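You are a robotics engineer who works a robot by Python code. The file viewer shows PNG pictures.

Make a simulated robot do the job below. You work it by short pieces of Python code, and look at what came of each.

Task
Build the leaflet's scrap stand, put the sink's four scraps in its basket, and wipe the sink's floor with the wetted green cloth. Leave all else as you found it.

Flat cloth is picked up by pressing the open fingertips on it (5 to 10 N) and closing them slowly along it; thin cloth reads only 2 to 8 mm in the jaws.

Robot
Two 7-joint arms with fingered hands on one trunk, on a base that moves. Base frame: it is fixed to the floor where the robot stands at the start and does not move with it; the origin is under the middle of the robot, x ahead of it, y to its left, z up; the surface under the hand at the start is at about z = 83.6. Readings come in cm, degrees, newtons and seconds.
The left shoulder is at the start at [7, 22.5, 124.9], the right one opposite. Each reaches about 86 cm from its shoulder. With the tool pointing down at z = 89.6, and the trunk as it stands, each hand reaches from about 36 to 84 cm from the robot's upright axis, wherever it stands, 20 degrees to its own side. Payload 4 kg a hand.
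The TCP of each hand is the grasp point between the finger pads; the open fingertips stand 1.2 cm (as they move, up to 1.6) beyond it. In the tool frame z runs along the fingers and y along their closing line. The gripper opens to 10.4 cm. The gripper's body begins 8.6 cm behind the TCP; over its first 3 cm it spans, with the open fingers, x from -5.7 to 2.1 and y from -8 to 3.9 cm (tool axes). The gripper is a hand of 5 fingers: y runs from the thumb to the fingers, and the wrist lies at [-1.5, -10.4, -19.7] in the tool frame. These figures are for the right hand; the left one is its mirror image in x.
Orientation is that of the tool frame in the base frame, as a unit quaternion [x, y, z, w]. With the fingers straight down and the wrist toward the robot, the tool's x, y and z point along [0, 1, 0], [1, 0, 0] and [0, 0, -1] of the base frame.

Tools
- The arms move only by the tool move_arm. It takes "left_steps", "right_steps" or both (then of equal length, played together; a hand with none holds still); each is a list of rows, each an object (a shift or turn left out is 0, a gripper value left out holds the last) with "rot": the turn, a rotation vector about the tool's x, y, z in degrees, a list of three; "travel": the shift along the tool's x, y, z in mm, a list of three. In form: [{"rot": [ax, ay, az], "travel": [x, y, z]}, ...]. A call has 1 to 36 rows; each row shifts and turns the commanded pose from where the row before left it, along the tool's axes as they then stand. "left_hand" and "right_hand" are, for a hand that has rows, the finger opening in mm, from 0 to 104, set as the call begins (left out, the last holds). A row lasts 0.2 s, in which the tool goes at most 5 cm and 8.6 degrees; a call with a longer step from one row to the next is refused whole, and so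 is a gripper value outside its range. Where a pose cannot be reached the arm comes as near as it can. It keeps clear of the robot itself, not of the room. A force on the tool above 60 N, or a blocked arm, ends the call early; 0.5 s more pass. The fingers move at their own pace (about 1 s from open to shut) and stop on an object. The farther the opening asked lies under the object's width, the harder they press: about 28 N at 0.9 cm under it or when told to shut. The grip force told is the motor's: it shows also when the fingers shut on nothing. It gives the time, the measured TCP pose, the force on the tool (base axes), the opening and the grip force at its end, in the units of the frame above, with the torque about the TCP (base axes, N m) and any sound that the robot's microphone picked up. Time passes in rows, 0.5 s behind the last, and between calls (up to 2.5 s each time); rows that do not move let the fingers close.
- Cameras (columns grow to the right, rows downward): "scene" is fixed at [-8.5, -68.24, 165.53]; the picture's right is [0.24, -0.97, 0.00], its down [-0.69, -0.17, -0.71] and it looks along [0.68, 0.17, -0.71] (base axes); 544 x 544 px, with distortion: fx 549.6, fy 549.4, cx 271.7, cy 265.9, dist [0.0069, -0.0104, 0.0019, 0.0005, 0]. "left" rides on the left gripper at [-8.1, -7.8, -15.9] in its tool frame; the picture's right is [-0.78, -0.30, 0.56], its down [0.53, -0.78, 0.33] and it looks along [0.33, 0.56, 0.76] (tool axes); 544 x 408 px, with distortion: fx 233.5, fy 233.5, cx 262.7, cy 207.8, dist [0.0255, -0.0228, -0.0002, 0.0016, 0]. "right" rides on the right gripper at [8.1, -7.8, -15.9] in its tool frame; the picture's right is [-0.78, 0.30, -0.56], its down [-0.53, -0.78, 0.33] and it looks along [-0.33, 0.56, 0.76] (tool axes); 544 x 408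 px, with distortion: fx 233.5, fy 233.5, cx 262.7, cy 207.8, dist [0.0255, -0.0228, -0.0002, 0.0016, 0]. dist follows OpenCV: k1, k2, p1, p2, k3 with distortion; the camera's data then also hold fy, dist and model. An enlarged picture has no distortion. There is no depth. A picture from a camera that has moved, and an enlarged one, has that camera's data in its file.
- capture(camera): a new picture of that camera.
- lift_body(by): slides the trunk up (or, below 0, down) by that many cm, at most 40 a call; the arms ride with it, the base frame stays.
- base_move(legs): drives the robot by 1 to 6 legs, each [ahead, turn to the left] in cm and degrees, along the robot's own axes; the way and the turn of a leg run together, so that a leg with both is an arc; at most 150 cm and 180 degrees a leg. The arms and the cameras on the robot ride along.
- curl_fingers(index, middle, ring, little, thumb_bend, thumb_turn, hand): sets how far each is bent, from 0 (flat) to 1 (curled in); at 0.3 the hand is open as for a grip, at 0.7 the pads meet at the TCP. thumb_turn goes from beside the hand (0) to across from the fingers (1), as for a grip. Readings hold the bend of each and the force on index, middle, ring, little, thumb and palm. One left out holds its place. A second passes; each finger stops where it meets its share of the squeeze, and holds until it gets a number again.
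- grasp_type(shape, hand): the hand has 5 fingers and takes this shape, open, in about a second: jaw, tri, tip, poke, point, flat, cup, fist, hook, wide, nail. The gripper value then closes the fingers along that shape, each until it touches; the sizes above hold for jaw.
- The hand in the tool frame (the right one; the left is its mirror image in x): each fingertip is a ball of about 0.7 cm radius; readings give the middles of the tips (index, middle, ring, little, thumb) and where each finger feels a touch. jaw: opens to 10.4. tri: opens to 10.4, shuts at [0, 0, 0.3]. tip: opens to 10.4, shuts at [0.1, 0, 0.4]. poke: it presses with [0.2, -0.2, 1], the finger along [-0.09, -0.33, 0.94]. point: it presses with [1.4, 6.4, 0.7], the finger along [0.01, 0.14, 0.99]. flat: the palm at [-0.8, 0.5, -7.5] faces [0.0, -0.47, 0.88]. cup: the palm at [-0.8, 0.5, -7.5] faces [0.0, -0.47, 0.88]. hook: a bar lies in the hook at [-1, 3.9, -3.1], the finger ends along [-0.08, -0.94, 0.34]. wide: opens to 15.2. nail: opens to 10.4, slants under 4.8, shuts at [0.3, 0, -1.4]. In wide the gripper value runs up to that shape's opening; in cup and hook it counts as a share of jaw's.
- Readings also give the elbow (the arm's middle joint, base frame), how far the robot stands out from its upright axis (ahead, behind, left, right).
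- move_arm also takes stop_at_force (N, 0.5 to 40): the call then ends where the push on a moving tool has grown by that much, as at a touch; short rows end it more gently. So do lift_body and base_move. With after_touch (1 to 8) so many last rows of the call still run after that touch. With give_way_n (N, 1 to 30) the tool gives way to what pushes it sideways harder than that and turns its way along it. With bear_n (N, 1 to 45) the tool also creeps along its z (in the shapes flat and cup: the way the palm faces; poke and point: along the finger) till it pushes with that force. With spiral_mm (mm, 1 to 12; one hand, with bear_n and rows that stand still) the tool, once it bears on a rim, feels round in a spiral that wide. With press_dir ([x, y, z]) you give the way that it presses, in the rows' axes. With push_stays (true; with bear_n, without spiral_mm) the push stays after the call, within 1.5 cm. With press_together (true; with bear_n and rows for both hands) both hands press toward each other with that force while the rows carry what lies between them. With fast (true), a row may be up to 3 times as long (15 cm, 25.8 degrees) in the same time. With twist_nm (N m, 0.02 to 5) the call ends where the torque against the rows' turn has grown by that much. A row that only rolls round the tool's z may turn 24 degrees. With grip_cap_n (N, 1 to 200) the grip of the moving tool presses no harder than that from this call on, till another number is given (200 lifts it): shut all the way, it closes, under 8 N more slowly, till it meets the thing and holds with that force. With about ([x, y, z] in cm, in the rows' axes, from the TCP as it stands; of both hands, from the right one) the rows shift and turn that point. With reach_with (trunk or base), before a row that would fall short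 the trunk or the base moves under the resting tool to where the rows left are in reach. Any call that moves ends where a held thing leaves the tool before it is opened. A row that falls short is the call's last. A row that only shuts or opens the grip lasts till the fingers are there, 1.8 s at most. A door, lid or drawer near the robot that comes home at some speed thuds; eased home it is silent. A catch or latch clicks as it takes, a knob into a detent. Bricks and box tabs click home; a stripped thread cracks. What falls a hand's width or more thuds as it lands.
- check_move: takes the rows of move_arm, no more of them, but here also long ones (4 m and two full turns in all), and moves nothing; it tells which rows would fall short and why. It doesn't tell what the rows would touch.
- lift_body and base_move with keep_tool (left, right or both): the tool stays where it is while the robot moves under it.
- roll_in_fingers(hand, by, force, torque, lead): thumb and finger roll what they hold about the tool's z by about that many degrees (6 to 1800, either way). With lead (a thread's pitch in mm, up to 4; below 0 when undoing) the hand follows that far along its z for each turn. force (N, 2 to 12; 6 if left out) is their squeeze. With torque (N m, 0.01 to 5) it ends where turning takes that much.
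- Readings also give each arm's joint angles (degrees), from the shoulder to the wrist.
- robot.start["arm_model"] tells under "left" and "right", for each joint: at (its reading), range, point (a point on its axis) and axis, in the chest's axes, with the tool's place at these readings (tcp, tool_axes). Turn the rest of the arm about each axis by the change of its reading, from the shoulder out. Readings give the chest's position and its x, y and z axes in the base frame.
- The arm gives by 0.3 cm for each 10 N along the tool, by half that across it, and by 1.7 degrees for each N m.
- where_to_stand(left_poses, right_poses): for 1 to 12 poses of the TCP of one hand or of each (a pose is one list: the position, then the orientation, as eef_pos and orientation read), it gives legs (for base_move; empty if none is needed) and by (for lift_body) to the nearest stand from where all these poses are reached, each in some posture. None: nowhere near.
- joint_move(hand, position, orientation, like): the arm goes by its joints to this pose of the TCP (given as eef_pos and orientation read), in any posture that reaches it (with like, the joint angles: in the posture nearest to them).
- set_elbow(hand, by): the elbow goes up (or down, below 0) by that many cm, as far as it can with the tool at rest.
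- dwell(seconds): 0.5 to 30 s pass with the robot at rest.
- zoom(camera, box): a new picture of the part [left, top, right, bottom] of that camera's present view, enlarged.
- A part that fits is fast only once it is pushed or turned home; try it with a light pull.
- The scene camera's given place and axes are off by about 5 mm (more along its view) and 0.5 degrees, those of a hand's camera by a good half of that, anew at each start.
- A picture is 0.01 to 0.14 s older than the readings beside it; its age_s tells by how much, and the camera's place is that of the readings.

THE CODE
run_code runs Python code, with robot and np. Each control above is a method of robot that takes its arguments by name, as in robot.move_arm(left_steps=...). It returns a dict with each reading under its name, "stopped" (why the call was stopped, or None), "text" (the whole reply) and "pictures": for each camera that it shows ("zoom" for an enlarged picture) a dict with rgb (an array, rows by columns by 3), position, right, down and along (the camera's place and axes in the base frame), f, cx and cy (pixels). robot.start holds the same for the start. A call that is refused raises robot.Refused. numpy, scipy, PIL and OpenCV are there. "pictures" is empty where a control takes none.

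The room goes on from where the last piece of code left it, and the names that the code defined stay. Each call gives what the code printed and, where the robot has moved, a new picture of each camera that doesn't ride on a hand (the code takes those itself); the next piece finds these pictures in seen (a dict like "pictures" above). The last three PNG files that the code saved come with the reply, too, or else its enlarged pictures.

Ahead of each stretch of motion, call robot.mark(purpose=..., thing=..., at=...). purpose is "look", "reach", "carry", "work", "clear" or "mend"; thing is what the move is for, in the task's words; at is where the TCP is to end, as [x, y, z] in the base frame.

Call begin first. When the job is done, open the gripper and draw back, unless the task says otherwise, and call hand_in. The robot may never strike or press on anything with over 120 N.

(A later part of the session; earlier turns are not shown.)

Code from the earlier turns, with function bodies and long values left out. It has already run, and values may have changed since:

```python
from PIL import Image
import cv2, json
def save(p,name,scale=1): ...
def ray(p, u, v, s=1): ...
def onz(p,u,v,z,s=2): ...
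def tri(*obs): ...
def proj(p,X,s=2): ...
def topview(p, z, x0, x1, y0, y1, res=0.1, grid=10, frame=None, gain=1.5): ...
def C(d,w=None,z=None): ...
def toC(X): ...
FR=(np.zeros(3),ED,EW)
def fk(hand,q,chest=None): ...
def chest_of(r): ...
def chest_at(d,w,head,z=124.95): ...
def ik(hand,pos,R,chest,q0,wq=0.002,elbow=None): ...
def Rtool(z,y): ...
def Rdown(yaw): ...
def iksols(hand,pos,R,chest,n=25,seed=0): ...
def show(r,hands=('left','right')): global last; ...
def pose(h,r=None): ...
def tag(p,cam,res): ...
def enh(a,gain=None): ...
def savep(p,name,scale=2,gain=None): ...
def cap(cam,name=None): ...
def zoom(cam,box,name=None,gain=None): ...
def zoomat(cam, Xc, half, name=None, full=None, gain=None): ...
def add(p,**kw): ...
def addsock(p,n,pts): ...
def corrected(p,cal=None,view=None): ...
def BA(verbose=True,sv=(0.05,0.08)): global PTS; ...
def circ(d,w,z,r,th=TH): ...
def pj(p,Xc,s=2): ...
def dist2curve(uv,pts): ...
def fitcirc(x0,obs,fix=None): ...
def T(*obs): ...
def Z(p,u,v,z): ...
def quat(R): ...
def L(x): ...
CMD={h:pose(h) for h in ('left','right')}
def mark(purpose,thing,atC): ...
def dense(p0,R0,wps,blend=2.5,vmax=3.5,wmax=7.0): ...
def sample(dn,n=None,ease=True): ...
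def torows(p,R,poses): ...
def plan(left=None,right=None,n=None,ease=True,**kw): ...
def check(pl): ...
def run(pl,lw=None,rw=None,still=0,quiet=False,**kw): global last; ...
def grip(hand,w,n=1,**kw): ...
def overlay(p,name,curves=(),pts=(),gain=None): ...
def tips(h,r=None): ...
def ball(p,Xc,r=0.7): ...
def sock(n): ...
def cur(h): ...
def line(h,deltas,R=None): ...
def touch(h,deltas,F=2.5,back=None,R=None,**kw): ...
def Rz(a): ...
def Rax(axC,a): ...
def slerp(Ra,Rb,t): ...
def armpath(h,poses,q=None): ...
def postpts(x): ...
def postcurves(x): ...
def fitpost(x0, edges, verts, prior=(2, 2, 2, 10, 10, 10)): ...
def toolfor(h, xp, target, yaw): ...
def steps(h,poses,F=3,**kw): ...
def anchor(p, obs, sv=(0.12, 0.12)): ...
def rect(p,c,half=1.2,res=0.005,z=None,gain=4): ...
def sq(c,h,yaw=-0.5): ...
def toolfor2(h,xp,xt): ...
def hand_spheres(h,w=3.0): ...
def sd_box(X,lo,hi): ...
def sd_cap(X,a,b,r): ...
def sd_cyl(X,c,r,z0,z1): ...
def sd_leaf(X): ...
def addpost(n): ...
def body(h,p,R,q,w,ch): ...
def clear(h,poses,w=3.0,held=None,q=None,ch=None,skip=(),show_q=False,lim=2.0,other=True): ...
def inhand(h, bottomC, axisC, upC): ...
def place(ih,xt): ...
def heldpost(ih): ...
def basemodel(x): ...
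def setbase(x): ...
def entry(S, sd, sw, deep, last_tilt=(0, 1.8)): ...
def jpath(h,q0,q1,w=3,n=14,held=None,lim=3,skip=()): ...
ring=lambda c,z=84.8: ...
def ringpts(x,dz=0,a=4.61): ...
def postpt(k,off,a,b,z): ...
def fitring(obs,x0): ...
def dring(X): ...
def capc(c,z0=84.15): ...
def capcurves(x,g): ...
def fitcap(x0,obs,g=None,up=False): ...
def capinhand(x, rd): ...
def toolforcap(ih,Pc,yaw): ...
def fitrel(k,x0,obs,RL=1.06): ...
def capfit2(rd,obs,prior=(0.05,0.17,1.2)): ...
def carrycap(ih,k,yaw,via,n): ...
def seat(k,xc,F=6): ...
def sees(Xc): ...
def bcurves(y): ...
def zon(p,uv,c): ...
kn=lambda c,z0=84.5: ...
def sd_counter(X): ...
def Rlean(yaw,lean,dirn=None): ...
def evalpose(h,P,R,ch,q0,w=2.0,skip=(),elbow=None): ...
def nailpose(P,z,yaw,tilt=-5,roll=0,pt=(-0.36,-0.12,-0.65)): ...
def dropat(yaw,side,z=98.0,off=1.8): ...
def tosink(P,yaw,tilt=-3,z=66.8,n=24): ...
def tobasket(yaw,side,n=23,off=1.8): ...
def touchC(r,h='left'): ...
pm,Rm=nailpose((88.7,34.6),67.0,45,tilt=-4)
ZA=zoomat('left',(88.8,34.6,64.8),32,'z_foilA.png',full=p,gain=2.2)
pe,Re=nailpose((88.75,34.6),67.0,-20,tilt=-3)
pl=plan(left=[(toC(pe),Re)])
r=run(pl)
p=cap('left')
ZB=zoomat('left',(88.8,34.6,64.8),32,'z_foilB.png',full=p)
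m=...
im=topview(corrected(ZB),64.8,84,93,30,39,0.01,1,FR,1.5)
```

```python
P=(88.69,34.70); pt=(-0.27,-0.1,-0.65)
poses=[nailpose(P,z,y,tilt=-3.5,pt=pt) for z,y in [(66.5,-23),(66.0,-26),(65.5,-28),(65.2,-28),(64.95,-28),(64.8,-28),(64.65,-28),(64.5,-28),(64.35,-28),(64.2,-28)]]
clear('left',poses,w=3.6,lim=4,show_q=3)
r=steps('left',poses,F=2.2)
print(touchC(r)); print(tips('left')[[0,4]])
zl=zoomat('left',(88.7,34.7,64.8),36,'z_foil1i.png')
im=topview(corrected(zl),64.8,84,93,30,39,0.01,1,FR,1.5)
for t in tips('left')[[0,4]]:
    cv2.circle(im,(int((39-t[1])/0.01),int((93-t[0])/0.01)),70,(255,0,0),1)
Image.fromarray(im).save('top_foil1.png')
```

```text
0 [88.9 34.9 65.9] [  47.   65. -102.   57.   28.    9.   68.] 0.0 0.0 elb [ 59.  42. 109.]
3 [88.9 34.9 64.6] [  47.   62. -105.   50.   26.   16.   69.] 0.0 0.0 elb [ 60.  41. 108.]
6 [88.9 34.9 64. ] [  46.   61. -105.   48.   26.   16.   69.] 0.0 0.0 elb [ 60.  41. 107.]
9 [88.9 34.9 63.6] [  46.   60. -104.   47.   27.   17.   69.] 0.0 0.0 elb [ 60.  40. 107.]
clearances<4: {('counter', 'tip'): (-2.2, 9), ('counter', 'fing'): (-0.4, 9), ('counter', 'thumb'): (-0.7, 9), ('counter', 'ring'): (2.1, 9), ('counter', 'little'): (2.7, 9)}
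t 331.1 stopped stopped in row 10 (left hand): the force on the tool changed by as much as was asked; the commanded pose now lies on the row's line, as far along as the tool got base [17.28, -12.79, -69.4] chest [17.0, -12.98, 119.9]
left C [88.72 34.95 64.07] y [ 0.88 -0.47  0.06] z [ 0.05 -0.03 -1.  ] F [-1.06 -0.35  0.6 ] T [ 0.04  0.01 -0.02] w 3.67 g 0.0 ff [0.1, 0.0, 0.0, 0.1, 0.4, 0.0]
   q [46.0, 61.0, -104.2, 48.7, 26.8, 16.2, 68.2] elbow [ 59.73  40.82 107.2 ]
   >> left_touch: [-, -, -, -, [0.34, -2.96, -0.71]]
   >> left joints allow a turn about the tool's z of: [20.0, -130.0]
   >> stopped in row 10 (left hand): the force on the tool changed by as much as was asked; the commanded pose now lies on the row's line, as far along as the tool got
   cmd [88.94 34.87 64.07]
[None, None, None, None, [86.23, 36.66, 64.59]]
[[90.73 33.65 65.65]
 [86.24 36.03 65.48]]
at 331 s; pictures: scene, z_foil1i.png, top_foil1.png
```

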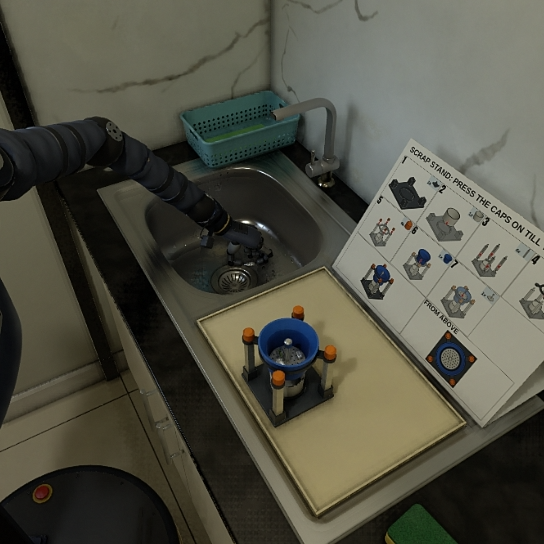

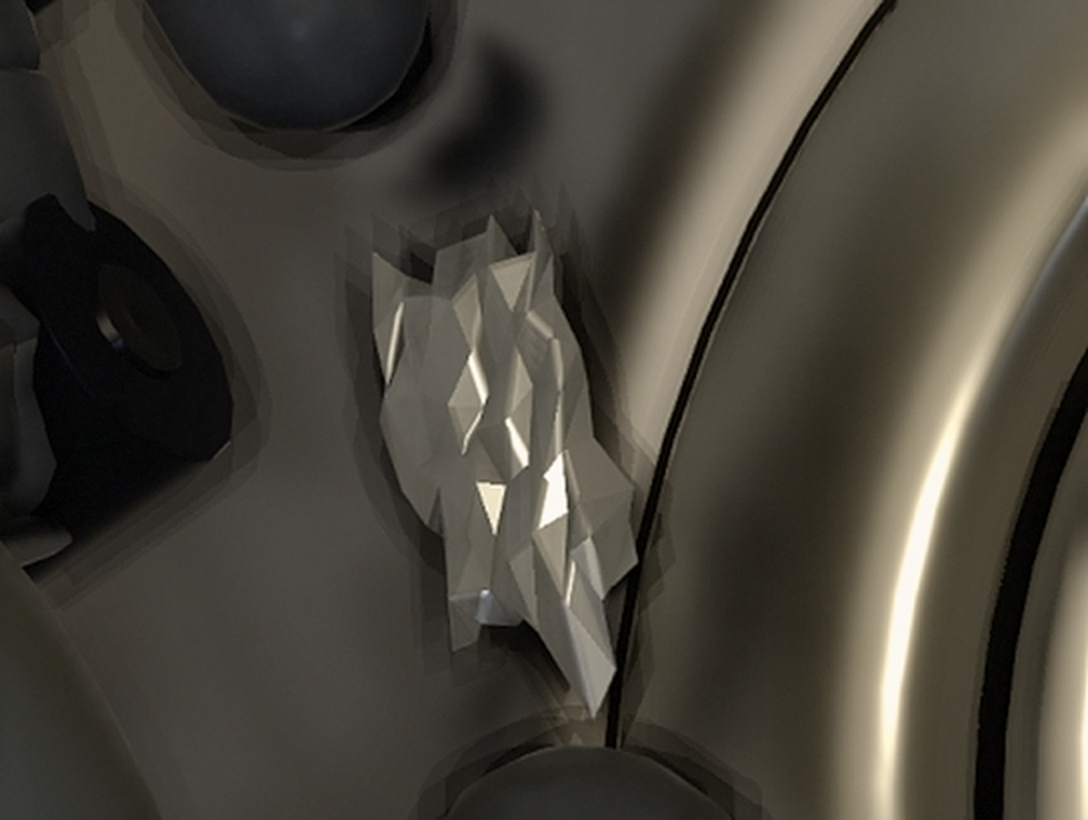

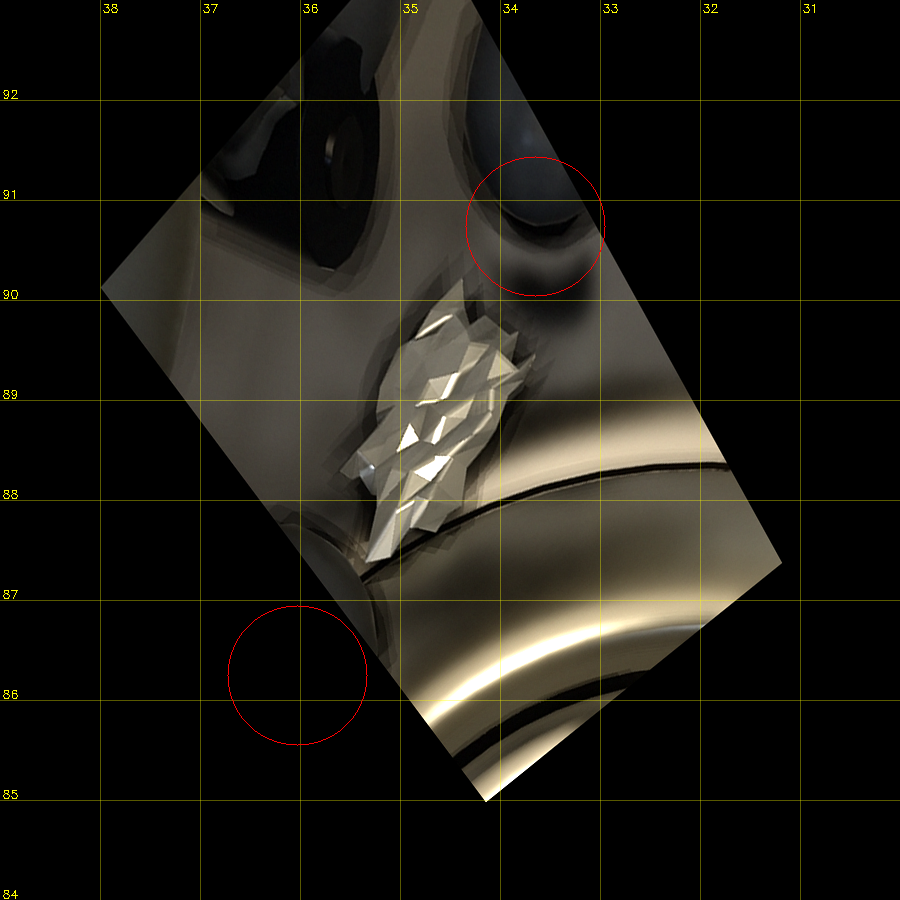

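```python
p0,R0=pose('left'); piv=p0+R0@np.array(pt); Pc=toC(piv)
poses=[nailpose(Pc[:2],Pc[2],-28,tilt=t,roll=ro,pt=pt) for t,ro in [(-2.9,2),(-2.3,4),(-2.3,4)]]
CMD['left']=(p0,CMD['left'][1])
r=run({'left':poses},bear_n=4)
print(touchC(r),r.get('left_touch')); print(tips('left')[[0,4]])
```

```text
t 332.2 stopped None base [17.28, -12.79, -69.4] chest [16.89, -12.97, 119.98]
left C [88.79 34.95 64.06] y [ 0.88 -0.47  0.05] z [ 0.08  0.04 -1.  ] F [0.21 0.07 5.7 ] T [-0.06 -0.06  0.02] w 3.64 g 0.0 ff [4.8, 0.0, 0.0, 0.1, 0.0, 0.1]
   q [44.8, 62.0, -100.4, 52.6, 26.5, 9.5, 63.6] elbow [ 59.42  41.16 107.52]
   >> left_touch: [[-0.5, 2.11, -0.78], -, -, -, -]
   >> left joints allow a turn about the tool's z of: [30.0, -130.0]
   err [ 0.06 -0.05 -0.03] [-0.09 -0.41  0.03] rows 3
[[90.36, 33.49, 64.9], None, None, None, None] [[-0.5, 2.11, -0.78], None, None, None, None]
[[90.72 33.57 65.59]
 [86.28 35.92 65.49]]
at 332 s; pictures: scene
```

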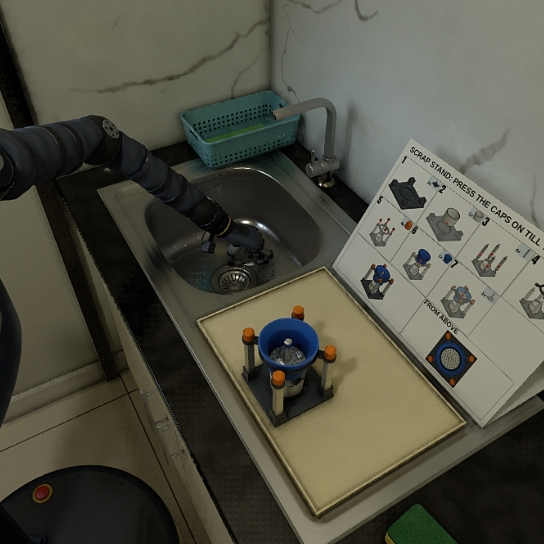

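```python
r=grip('left',0,n=5,grip_cap_n=5,bear_n=4)
print(touchC(r),r['left_touch'],r['left_fingertips']); print(tips('left')[[0,4]])
zl=zoomat('left',(88.7,34.7,64.8),40,'z_foil1j.png')
```

```text
t 334.4 stopped None base [17.28, -12.79, -69.5] chest [16.91, -12.98, 119.97]
left C [88.78 34.9  64.09] y [ 0.88 -0.47  0.04] z [ 0.07  0.04 -1.  ] F [ 0.71 -0.99  2.  ] T [ 0.01  0.03 -0.01] w 1.84 g 4.7 ff [3.9, 0.0, 0.1, 0.0, 2.8, 0.0]
   q [45.2, 62.3, -100.9, 53.1, 26.4, 9.2, 63.8] elbow [ 59.73  41.2  107.71]
   >> left_touch: [[0.01, 1.09, -0.91], -, -, -, [-0.01, -0.78, -0.9]]
   >> left joints allow a turn about the tool's z of: [30.0, -130.0]
   err [-0.01 -0.05  0.03] [0.13 0.18 0.12] rows 5
[[89.69, 34.36, 65.04], None, None, None, [88.03, 35.22, 64.95]] [[0.01, 1.09, -0.91], None, None, None, [-0.01, -0.78, -0.9]] [[-0.25, 1.61, -1.45], [0.89, -0.41, -4.97], [2.44, -0.7, -5.8], [3.58, -0.84, -6.42], [-0.25, -1.55, -1.55]]
[[89.98 33.87 65.59]
 [87.19 35.34 65.55]]
at 334 s; pictures: scene, z_foil1j.png
```

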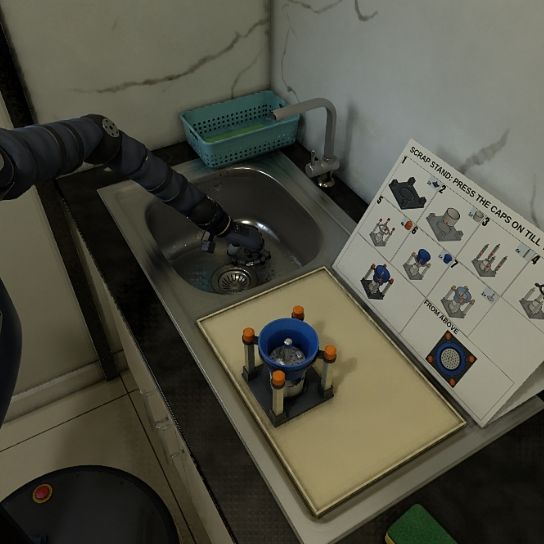

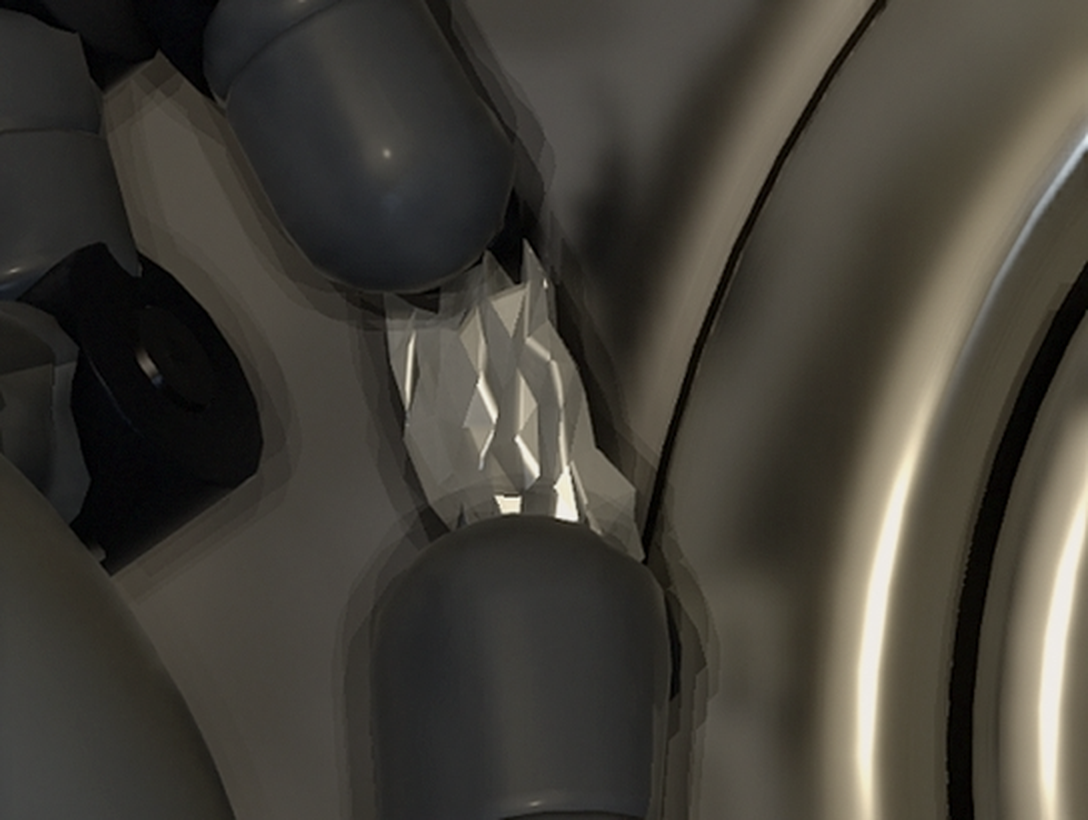

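```python
CMD['left']=(CMD['left'][0]+np.array([0,0,-0.08]),CMD['left'][1])
mark('carry','scrap',(70.5,-10.0,97.4))
r=run(line('left',[(0,0,0.3),(0,0,0.5),(0,0,0.8),(0,0,0.6)]))
print(touchC(r),r.get('left_touch'),r['left_fingertips'])
p=cap('left'); 
zl=zoomat('left',toC(pose('left')[0])+np.array([0,0,0.3]),40,'z_foil1k.png')
```

```text
t 335.5 stopped stopped in row 4 (left hand): the held thing left the tool; the commanded pose is now the measured one base [17.28, -12.79, -69.4] chest [17.1, -13.02, 119.97]
left C [88.65 34.9  64.76] y [ 0.88 -0.47  0.04] z [ 0.07  0.04 -1.  ] F [-0.21  0.07  0.5 ] T [-0.02 -0.02 -0.03] w 0.41 g 0.1 ff [0.1, 0.0, 0.2, 0.0, 0.1, 0.0]
   q [46.1, 63.8, -101.2, 55.6, 26.0, 8.2, 64.0] elbow [ 59.35  41.87 108.54]
   >> left joints allow a turn about the tool's z of: [40.0, -140.0]
   >> stopped in row 4 (left hand): the held thing left the tool; the commanded pose is now the measured one
   err [-0.13 -0.01 -1.45] [-0.16 -0.02 -0.01] rows 4
[] None [[-0.39, 0.88, -1.23], [0.83, -0.37, -4.68], [2.52, -0.64, -5.48], [3.76, -0.82, -6.18], [-0.27, -0.86, -1.51]]
at 336 s; pictures: scene, z_foil1k.png
```

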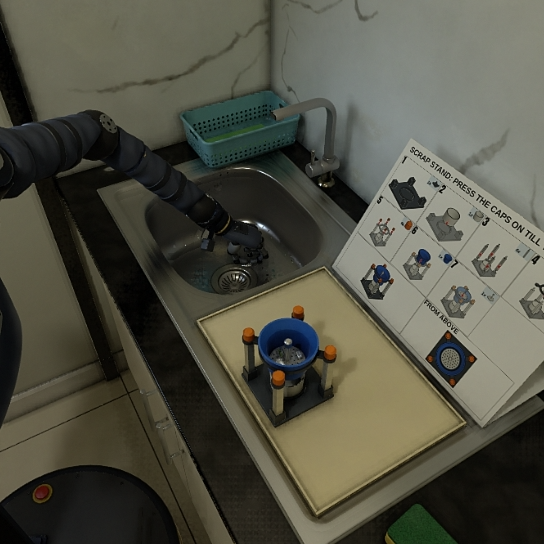

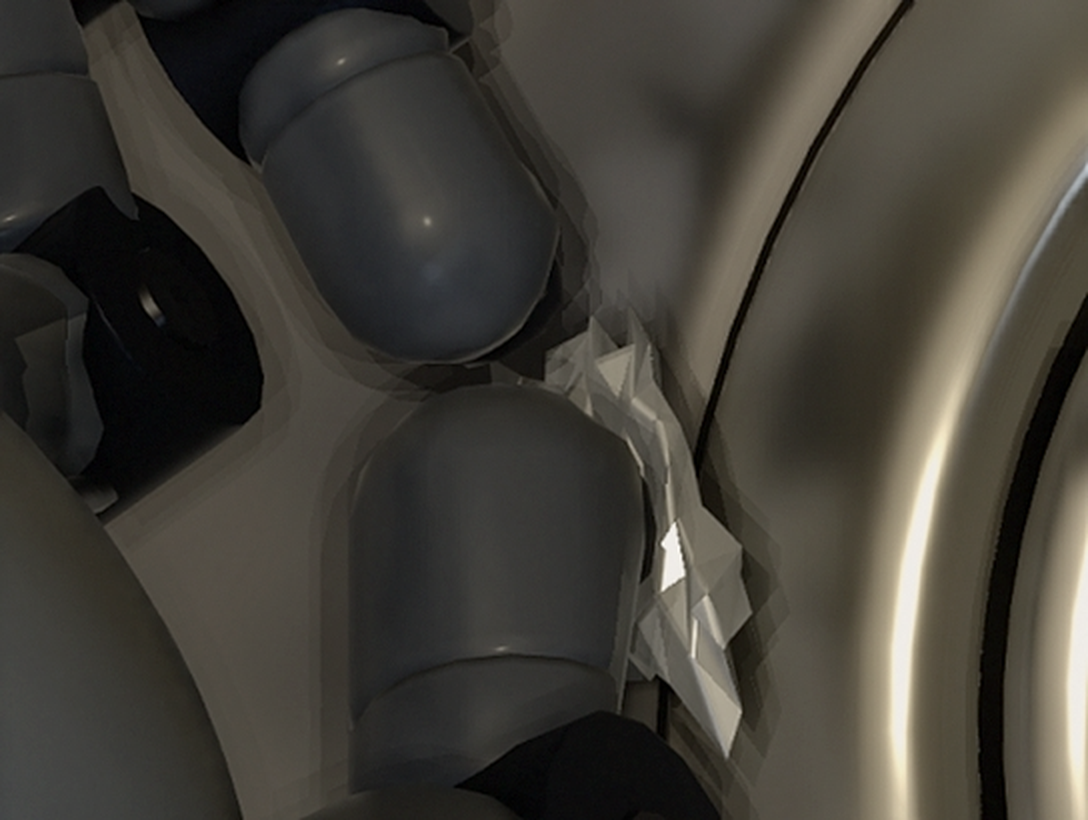

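```python
mark('mend','scrap',(88.3,34.8,64.0))
pe,Re=nailpose((88.5,34.8),66.6,-5,tilt=-4,pt=pt)
pl=plan(left=[(toC(pe),Re)]); print(len(pl['left']))
r=run(pl,lw=30)
p=cap('left'); ZC=zoomat('left',(88.2,34.8,64.8),34,'z_foilC.png',full=p)
im=topview(corrected(ZC),64.7,84,93,30,39,0.01,1,FR,1.5)
for t in tips('left')[[0,4]]:
    cv2.circle(im,(int((39-t[1])/0.01),int((93-t[0])/0.01)),70,(255,0,0),1)
cv2.circle(im,(int((39-32.15)/0.01),int((93-82.75)/0.01)),585,(0,255,255),1)
Image.fromarray(im).save('top_foil1.png')
zs=zoomat('scene',(88.4,34.6,65.5),14,'z_foil1s.png',gain=2)
```

```text
6
t 337.2 stopped None base [17.28, -12.79, -69.4] chest [17.07, -13.0, 119.97]
left C [88.68 35.05 66.07] y [ 0.99 -0.09  0.07] z [ 0.07 -0.01 -1.  ] F [-0.35  0.07 -0.6 ] T [0.01 0.01 0.  ] w 3.0 g 0.1 ff [0.0, 0.0, 0.1, 0.0, 0.0, 0.0]
   q [25.0, 65.7, -66.1, 65.9, 24.0, -13.3, 70.4] elbow [ 55.57  44.02 106.18]
   >> left joints allow a turn about the tool's z of: [10.0, -120.0]
   err [ 0.01 -0.01  0.11] [0.04 0.08 0.03] rows 6
at 337 s; pictures: scene, z_foilC.png, top_foil1.png, z_foil1s.png
```

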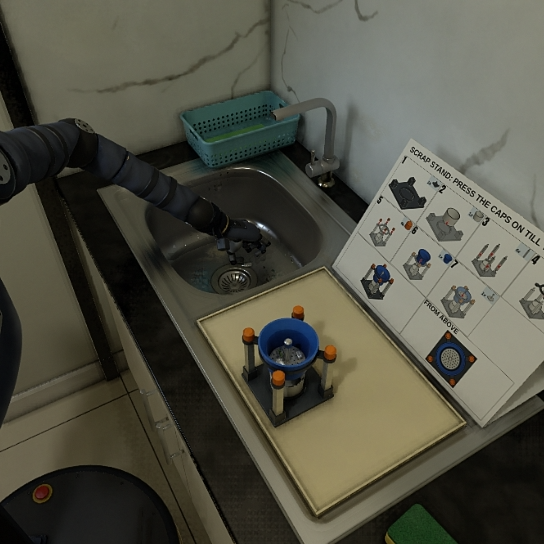

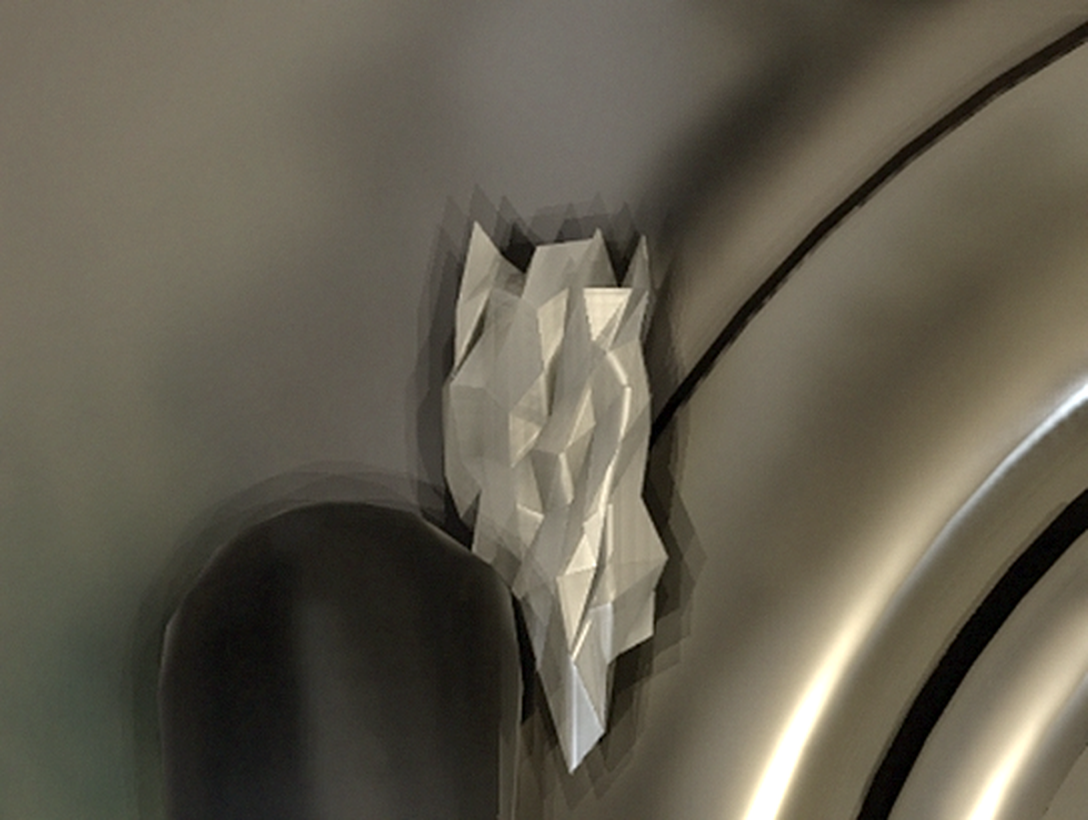

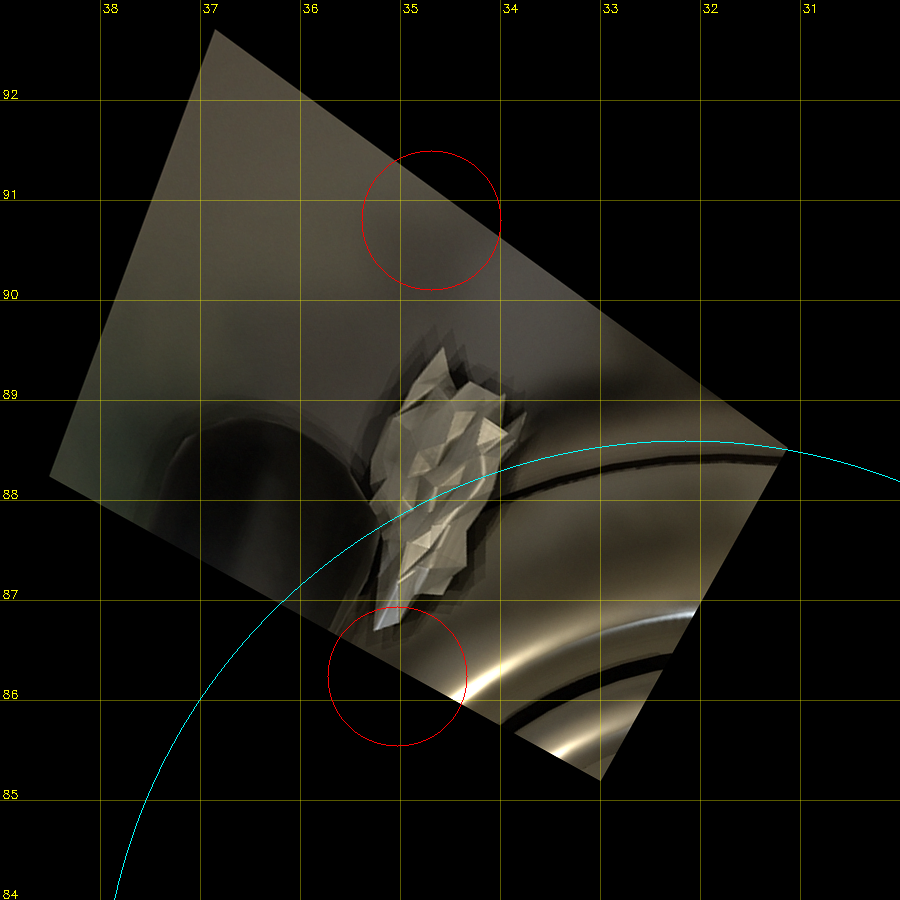

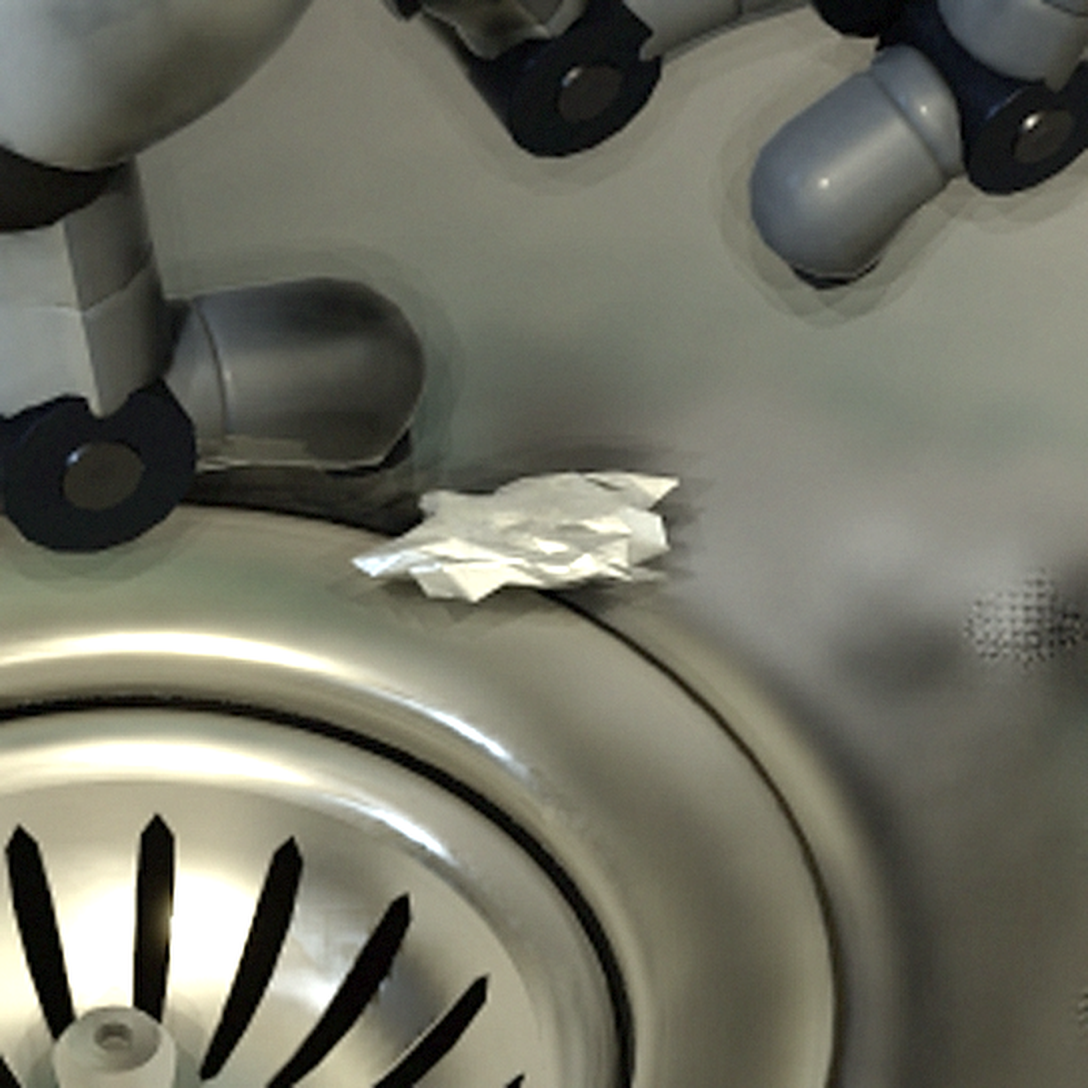

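```python
P=(88.03,34.64)
way=[(toC(nailpose(P,z,y,tilt=t,roll=ro,pt=pt)[0]),nailpose(P,z,y,tilt=t,roll=ro,pt=pt)[1]) for z,y,t,ro in [(65.7,-25,-7,4)]]
pl=plan(left=way,n=5,ease=False)
poses=pl['left']+[nailpose(P,z,-25,tilt=-7,roll=4,pt=pt) for z in (65.3,65.05,64.9,64.75,64.6,64.45,64.3,64.15)]
clear('left',poses,w=3.6,lim=4,show_q=4)
r=steps('left',poses,F=2.2,lw=34)
print(touchC(r)); print(tips('left')[[0,4]])
zl=zoomat('left',(88.0,34.7,64.8),42,'z_foil1i.png')
zs=zoomat('scene',(88.0,34.6,65.2),14,'z_foil1s.png',gain=2)
```

```text
0 [88.6 35.  65.8] [ 25.  66. -67.  65.  23. -10.  69.] 0.0 0.0 elb [ 56.  44. 106.]
4 [88.3 34.8 65.1] [ 27.  65. -72.  59.  17.   4.  63.] 0.0 0.0 elb [ 56.  44. 106.]
8 [88.3 34.8 64.1] [ 27.  63. -72.  57.  17.   5.  62.] 0.0 0.0 elb [ 56.  43. 105.]
12 [88.3 34.8 63.5] [ 26.  62. -72.  55.  17.   6.  62.] 0.0 0.0 elb [ 56.  43. 105.]
clearances<4: {('counter', 'tip'): (-2.4, 12), ('counter', 'fing'): (-0.3, 12), ('counter', 'thumb'): (-0.9, 12), ('counter', 'forearm'): (2.3, 12), ('counter', 'ring'): (2.4, 12), ('counter', 'little'): (3.0, 12)}
t 340.2 stopped stopped in row 12 (left hand): the force on the tool changed by as much as was asked; the commanded pose now lies on the row's line, as far along as the tool got base [17.28, -12.79, -69.4] chest [16.88, -13.06, 120.0]
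left C [88.33 34.89 64.14] y [ 0.9  -0.42  0.12] z [ 0.13  0.01 -0.99] F [-0.    0.42  1.2 ] T [ 0.    0.01 -0.01] w 3.4 g 0.0 ff [0.0, 0.1, 0.0, 0.0, 0.5, 0.0]
   q [28.0, 63.3, -74.0, 56.4, 18.6, 5.6, 61.6] elbow [ 56.38  43.26 105.45]
   >> left_touch: [-, -, -, -, [0.26, -2.73, -0.79]]
   >> left joints allow a turn about the tool's z of: [40.0, -140.0]
   >> stopped in row 12 (left hand): the force on the tool changed by as much as was asked; the commanded pose now lies on the row's line, as far along as the tool got
   cmd [88.32 34.85 64.14]
[None, None, None, None, [85.88, 36.27, 64.62]]
[[90.14 33.76 65.65]
 [85.91 35.83 65.32]]
at 340 s; pictures: scene, z_foil1i.png, z_foil1s.png
```

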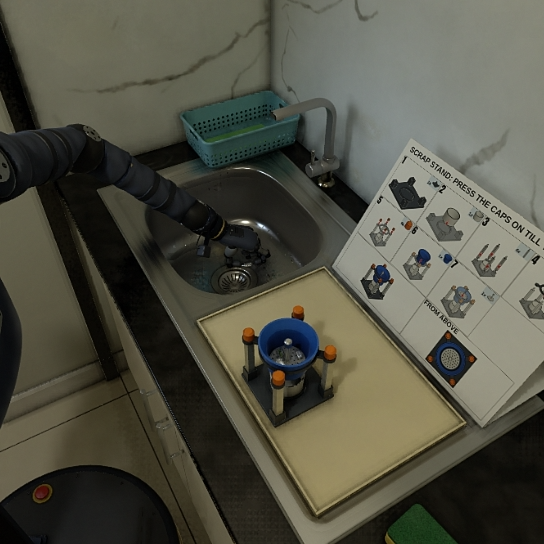

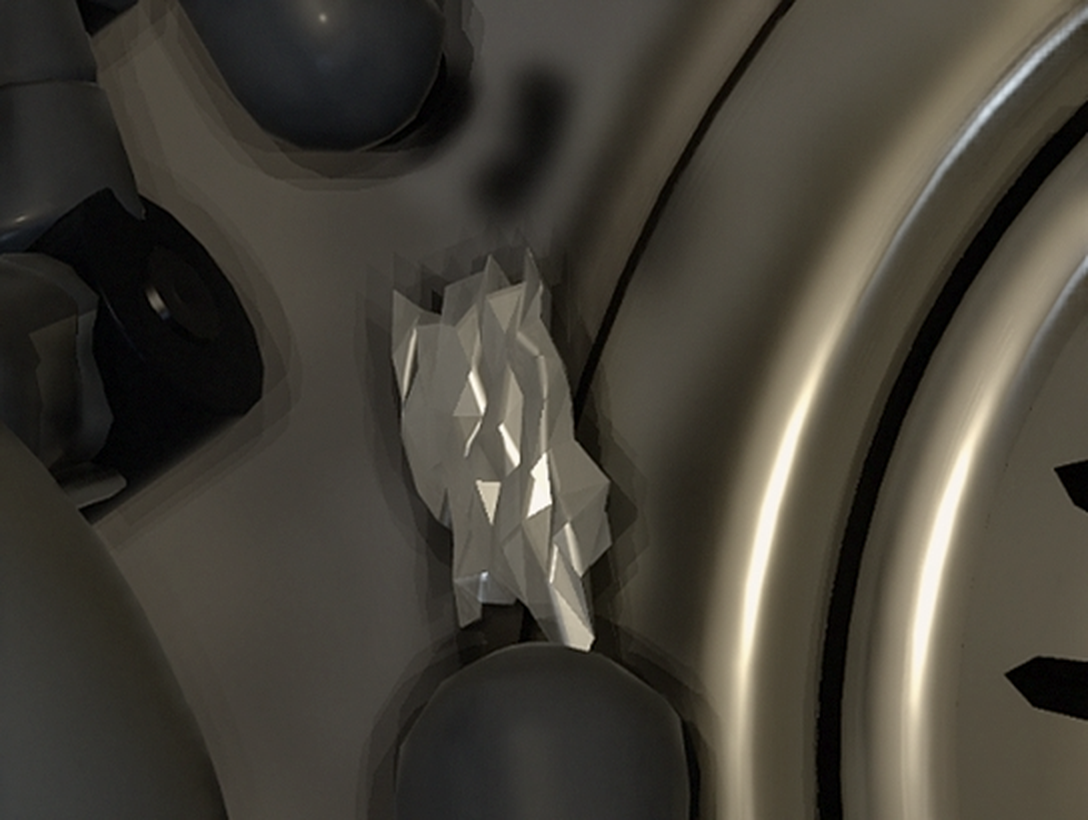

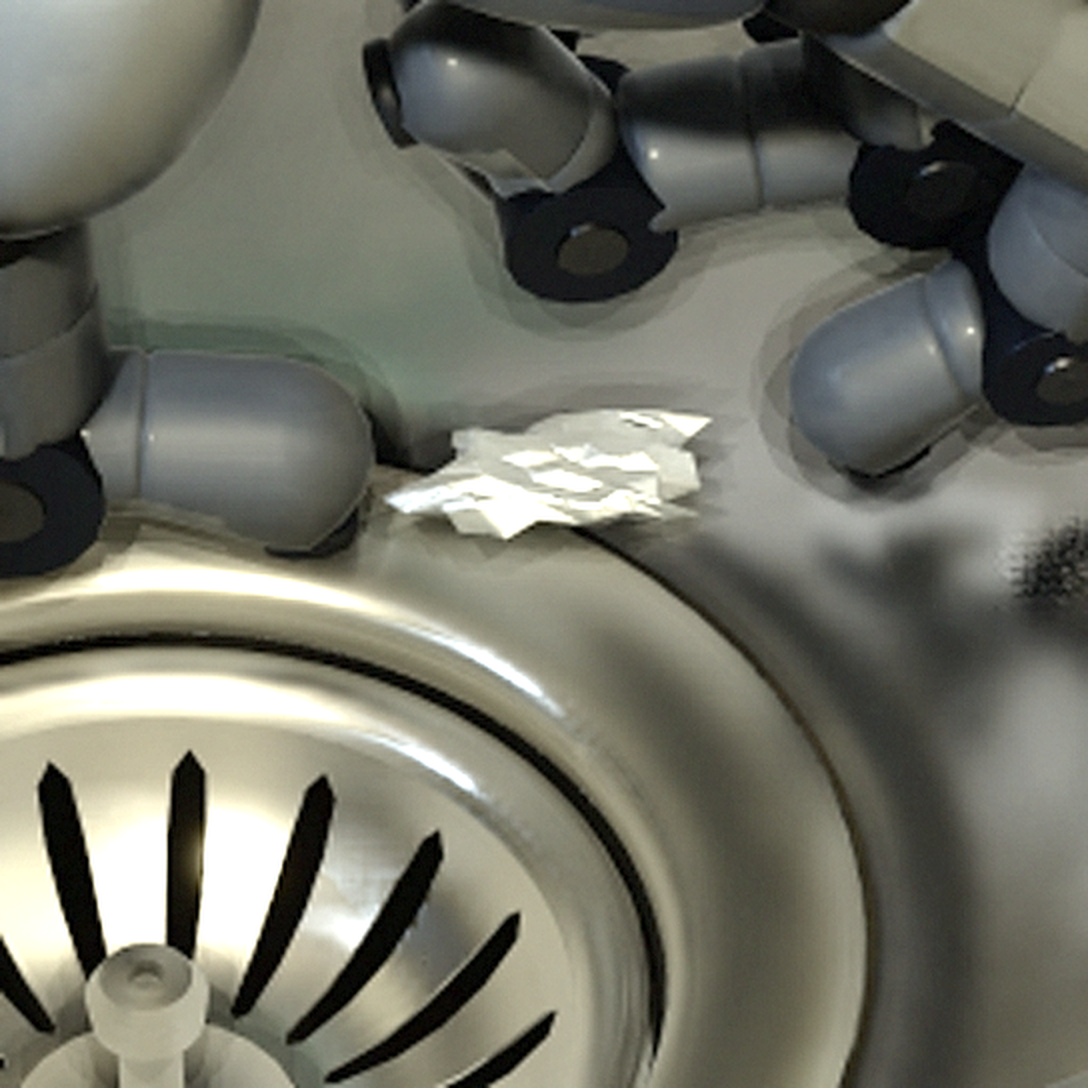

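```python
p0,R0=pose('left'); pth=(-0.25,-2.0,-0.75); Pc=toC(p0+R0@np.array(pth))
poses=[nailpose(Pc[:2],Pc[2],-25,tilt=t,roll=ro,pt=pth) for t,ro in [(-6.5,6),(-6.2,8),(-6.2,8),(-6.2,8)]]
CMD['left']=(p0,CMD['left'][1])
r=run({'left':poses},bear_n=3,lw=27)
print(touchC(r),r.get('left_touch'),r['left_fingertips']); print(tips('left')[[0,4]])
zl=zoomat('left',(88.0,34.7,64.8),42,'z_foil1i.png')
zs=zoomat('scene',(88.0,34.6,65.2),12,'z_foil1s.png',gain=2)
```

```text
t 341.3 stopped None base [17.28, -12.79, -69.5] chest [16.86, -13.07, 120.01]
left C [88.37 34.81 63.95] y [ 0.9  -0.43  0.11] z [ 0.16  0.08 -0.98] F [ 0.49 -0.21  3.6 ] T [ 0.    0.06 -0.02] w 2.69 g 0.0 ff [0.4, 0.0, 0.1, 0.0, 2.6, 0.0]
   q [24.2, 62.8, -67.4, 59.1, 16.8, -0.3, 57.2] elbow [ 55.81  43.31 104.91]
   >> left_touch: [[-0.59, 1.75, -0.69], -, -, -, [-0.24, -2.11, -0.75]]
   >> left joints allow a turn about the tool's z of: [50.0, -140.0]
   err [ 0.02 -0.12 -0.19] [ 0.27 -0.02 -0.2 ] rows 4
[[89.58, 33.47, 64.73], None, None, None, [86.26, 35.44, 64.43]] [[-0.59, 1.75, -0.69], None, None, None, [-0.24, -2.11, -0.75]] [[-0.21, 2.14, -1.32], [0.83, -0.37, -4.68], [2.5, -0.69, -5.7], [3.68, -0.86, -6.32], [-0.29, -2.02, -1.65]]
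[[89.99 33.59 65.45]
 [86.18 35.28 65.32]]
at 341 s; pictures: scene, z_foil1i.png, z_foil1s.png
```

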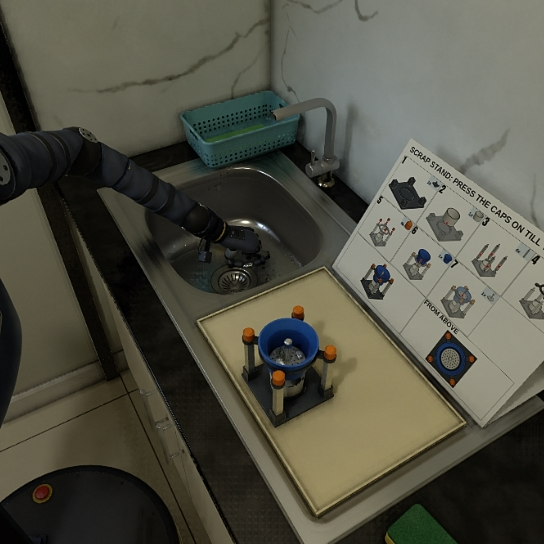

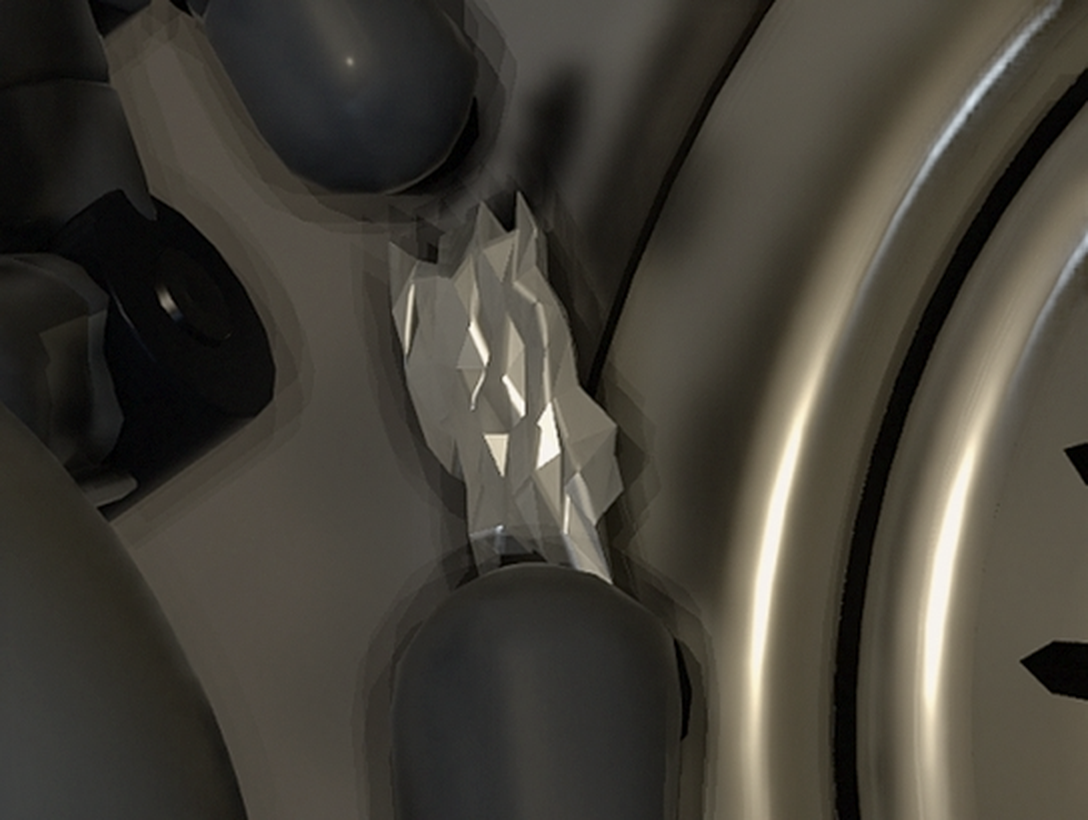

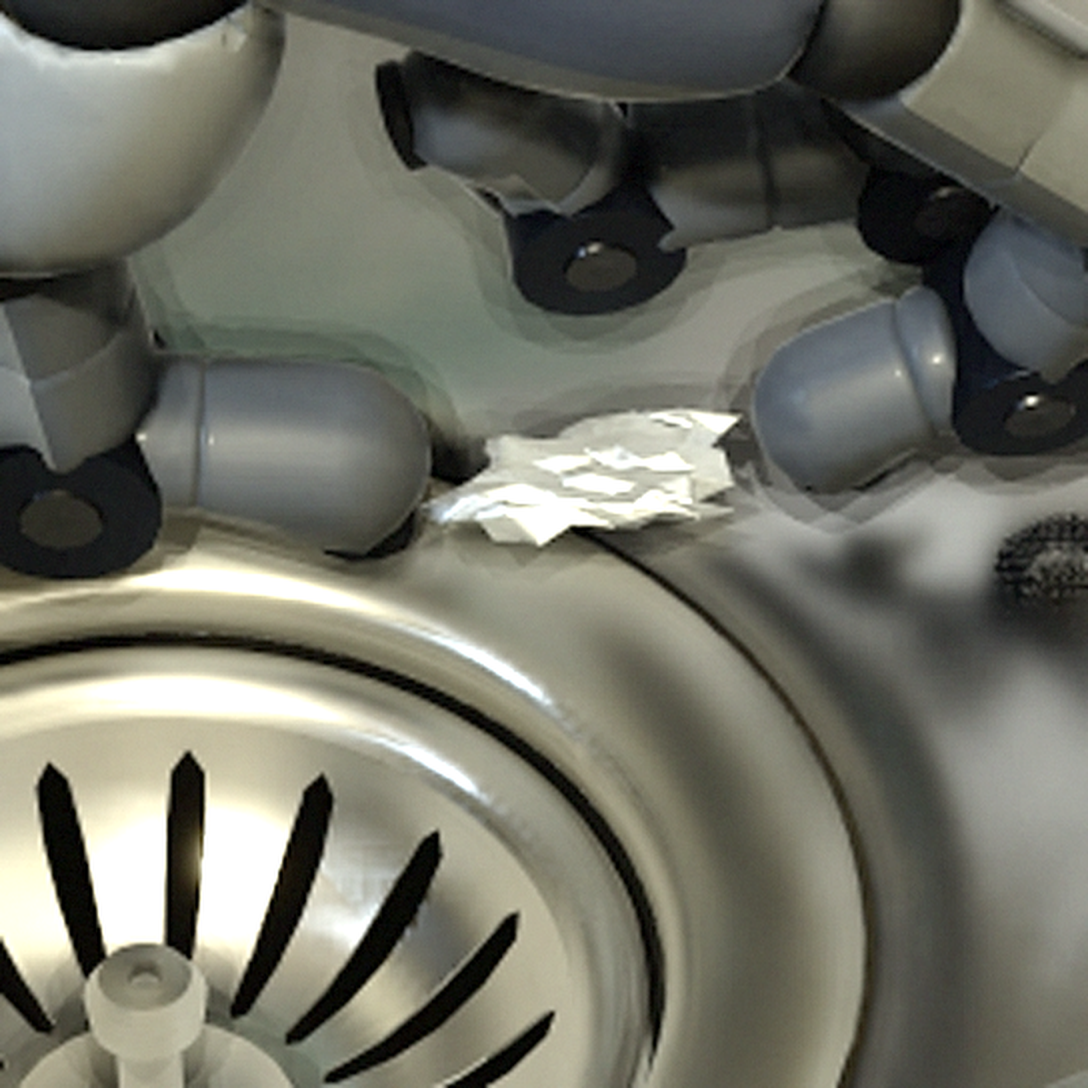

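```python
r=grip('left',0,n=4,grip_cap_n=5,bear_n=4)
print(touchC(r),r['left_touch'],r['left_fingertips']); print(tips('left')[[0,4]])
zl=zoomat('left',(88.0,34.7,64.8),42,'z_foil1i.png')
zs=zoomat('scene',(88.0,34.6,65.2),12,'z_foil1s.png',gain=2)
```

```text
t 342.8 stopped None base [17.28, -12.79, -69.5] chest [16.86, -13.06, 120.01]
left C [88.59 34.9  63.95] y [ 0.9  -0.43  0.11] z [ 0.16  0.08 -0.98] F [ 1.34 -1.06  3.5 ] T [-0.04  0.01  0.03] w 0.3 g 0.1 ff [2.9, 0.0, 0.0, 0.1, 0.3, 0.1]
   q [24.1, 62.7, -67.2, 59.0, 16.7, -0.2, 57.1] elbow [ 55.81  43.31 104.91]
   >> left_touch: [[-0.67, 0.82, -0.62], -, -, -, -]
   >> left joints allow a turn about the tool's z of: [50.0, -140.0]
   err [0.23 0.08 0.  ] [-0.09  0.07 -0.  ] rows 4
[[88.95, 33.89, 64.55], None, None, None, None] [[-0.67, 0.82, -0.62], None, None, None, None] [[-0.49, 0.57, -1.45], [0.83, -0.37, -4.68], [2.51, -0.75, -5.45], [3.57, -0.8, -6.12], [-0.25, -1.13, -1.48]]
[[88.68 34.09 65.37]
 [87.25 35.03 65.25]]
at 343 s; pictures: scene, z_foil1i.png, z_foil1s.png
```

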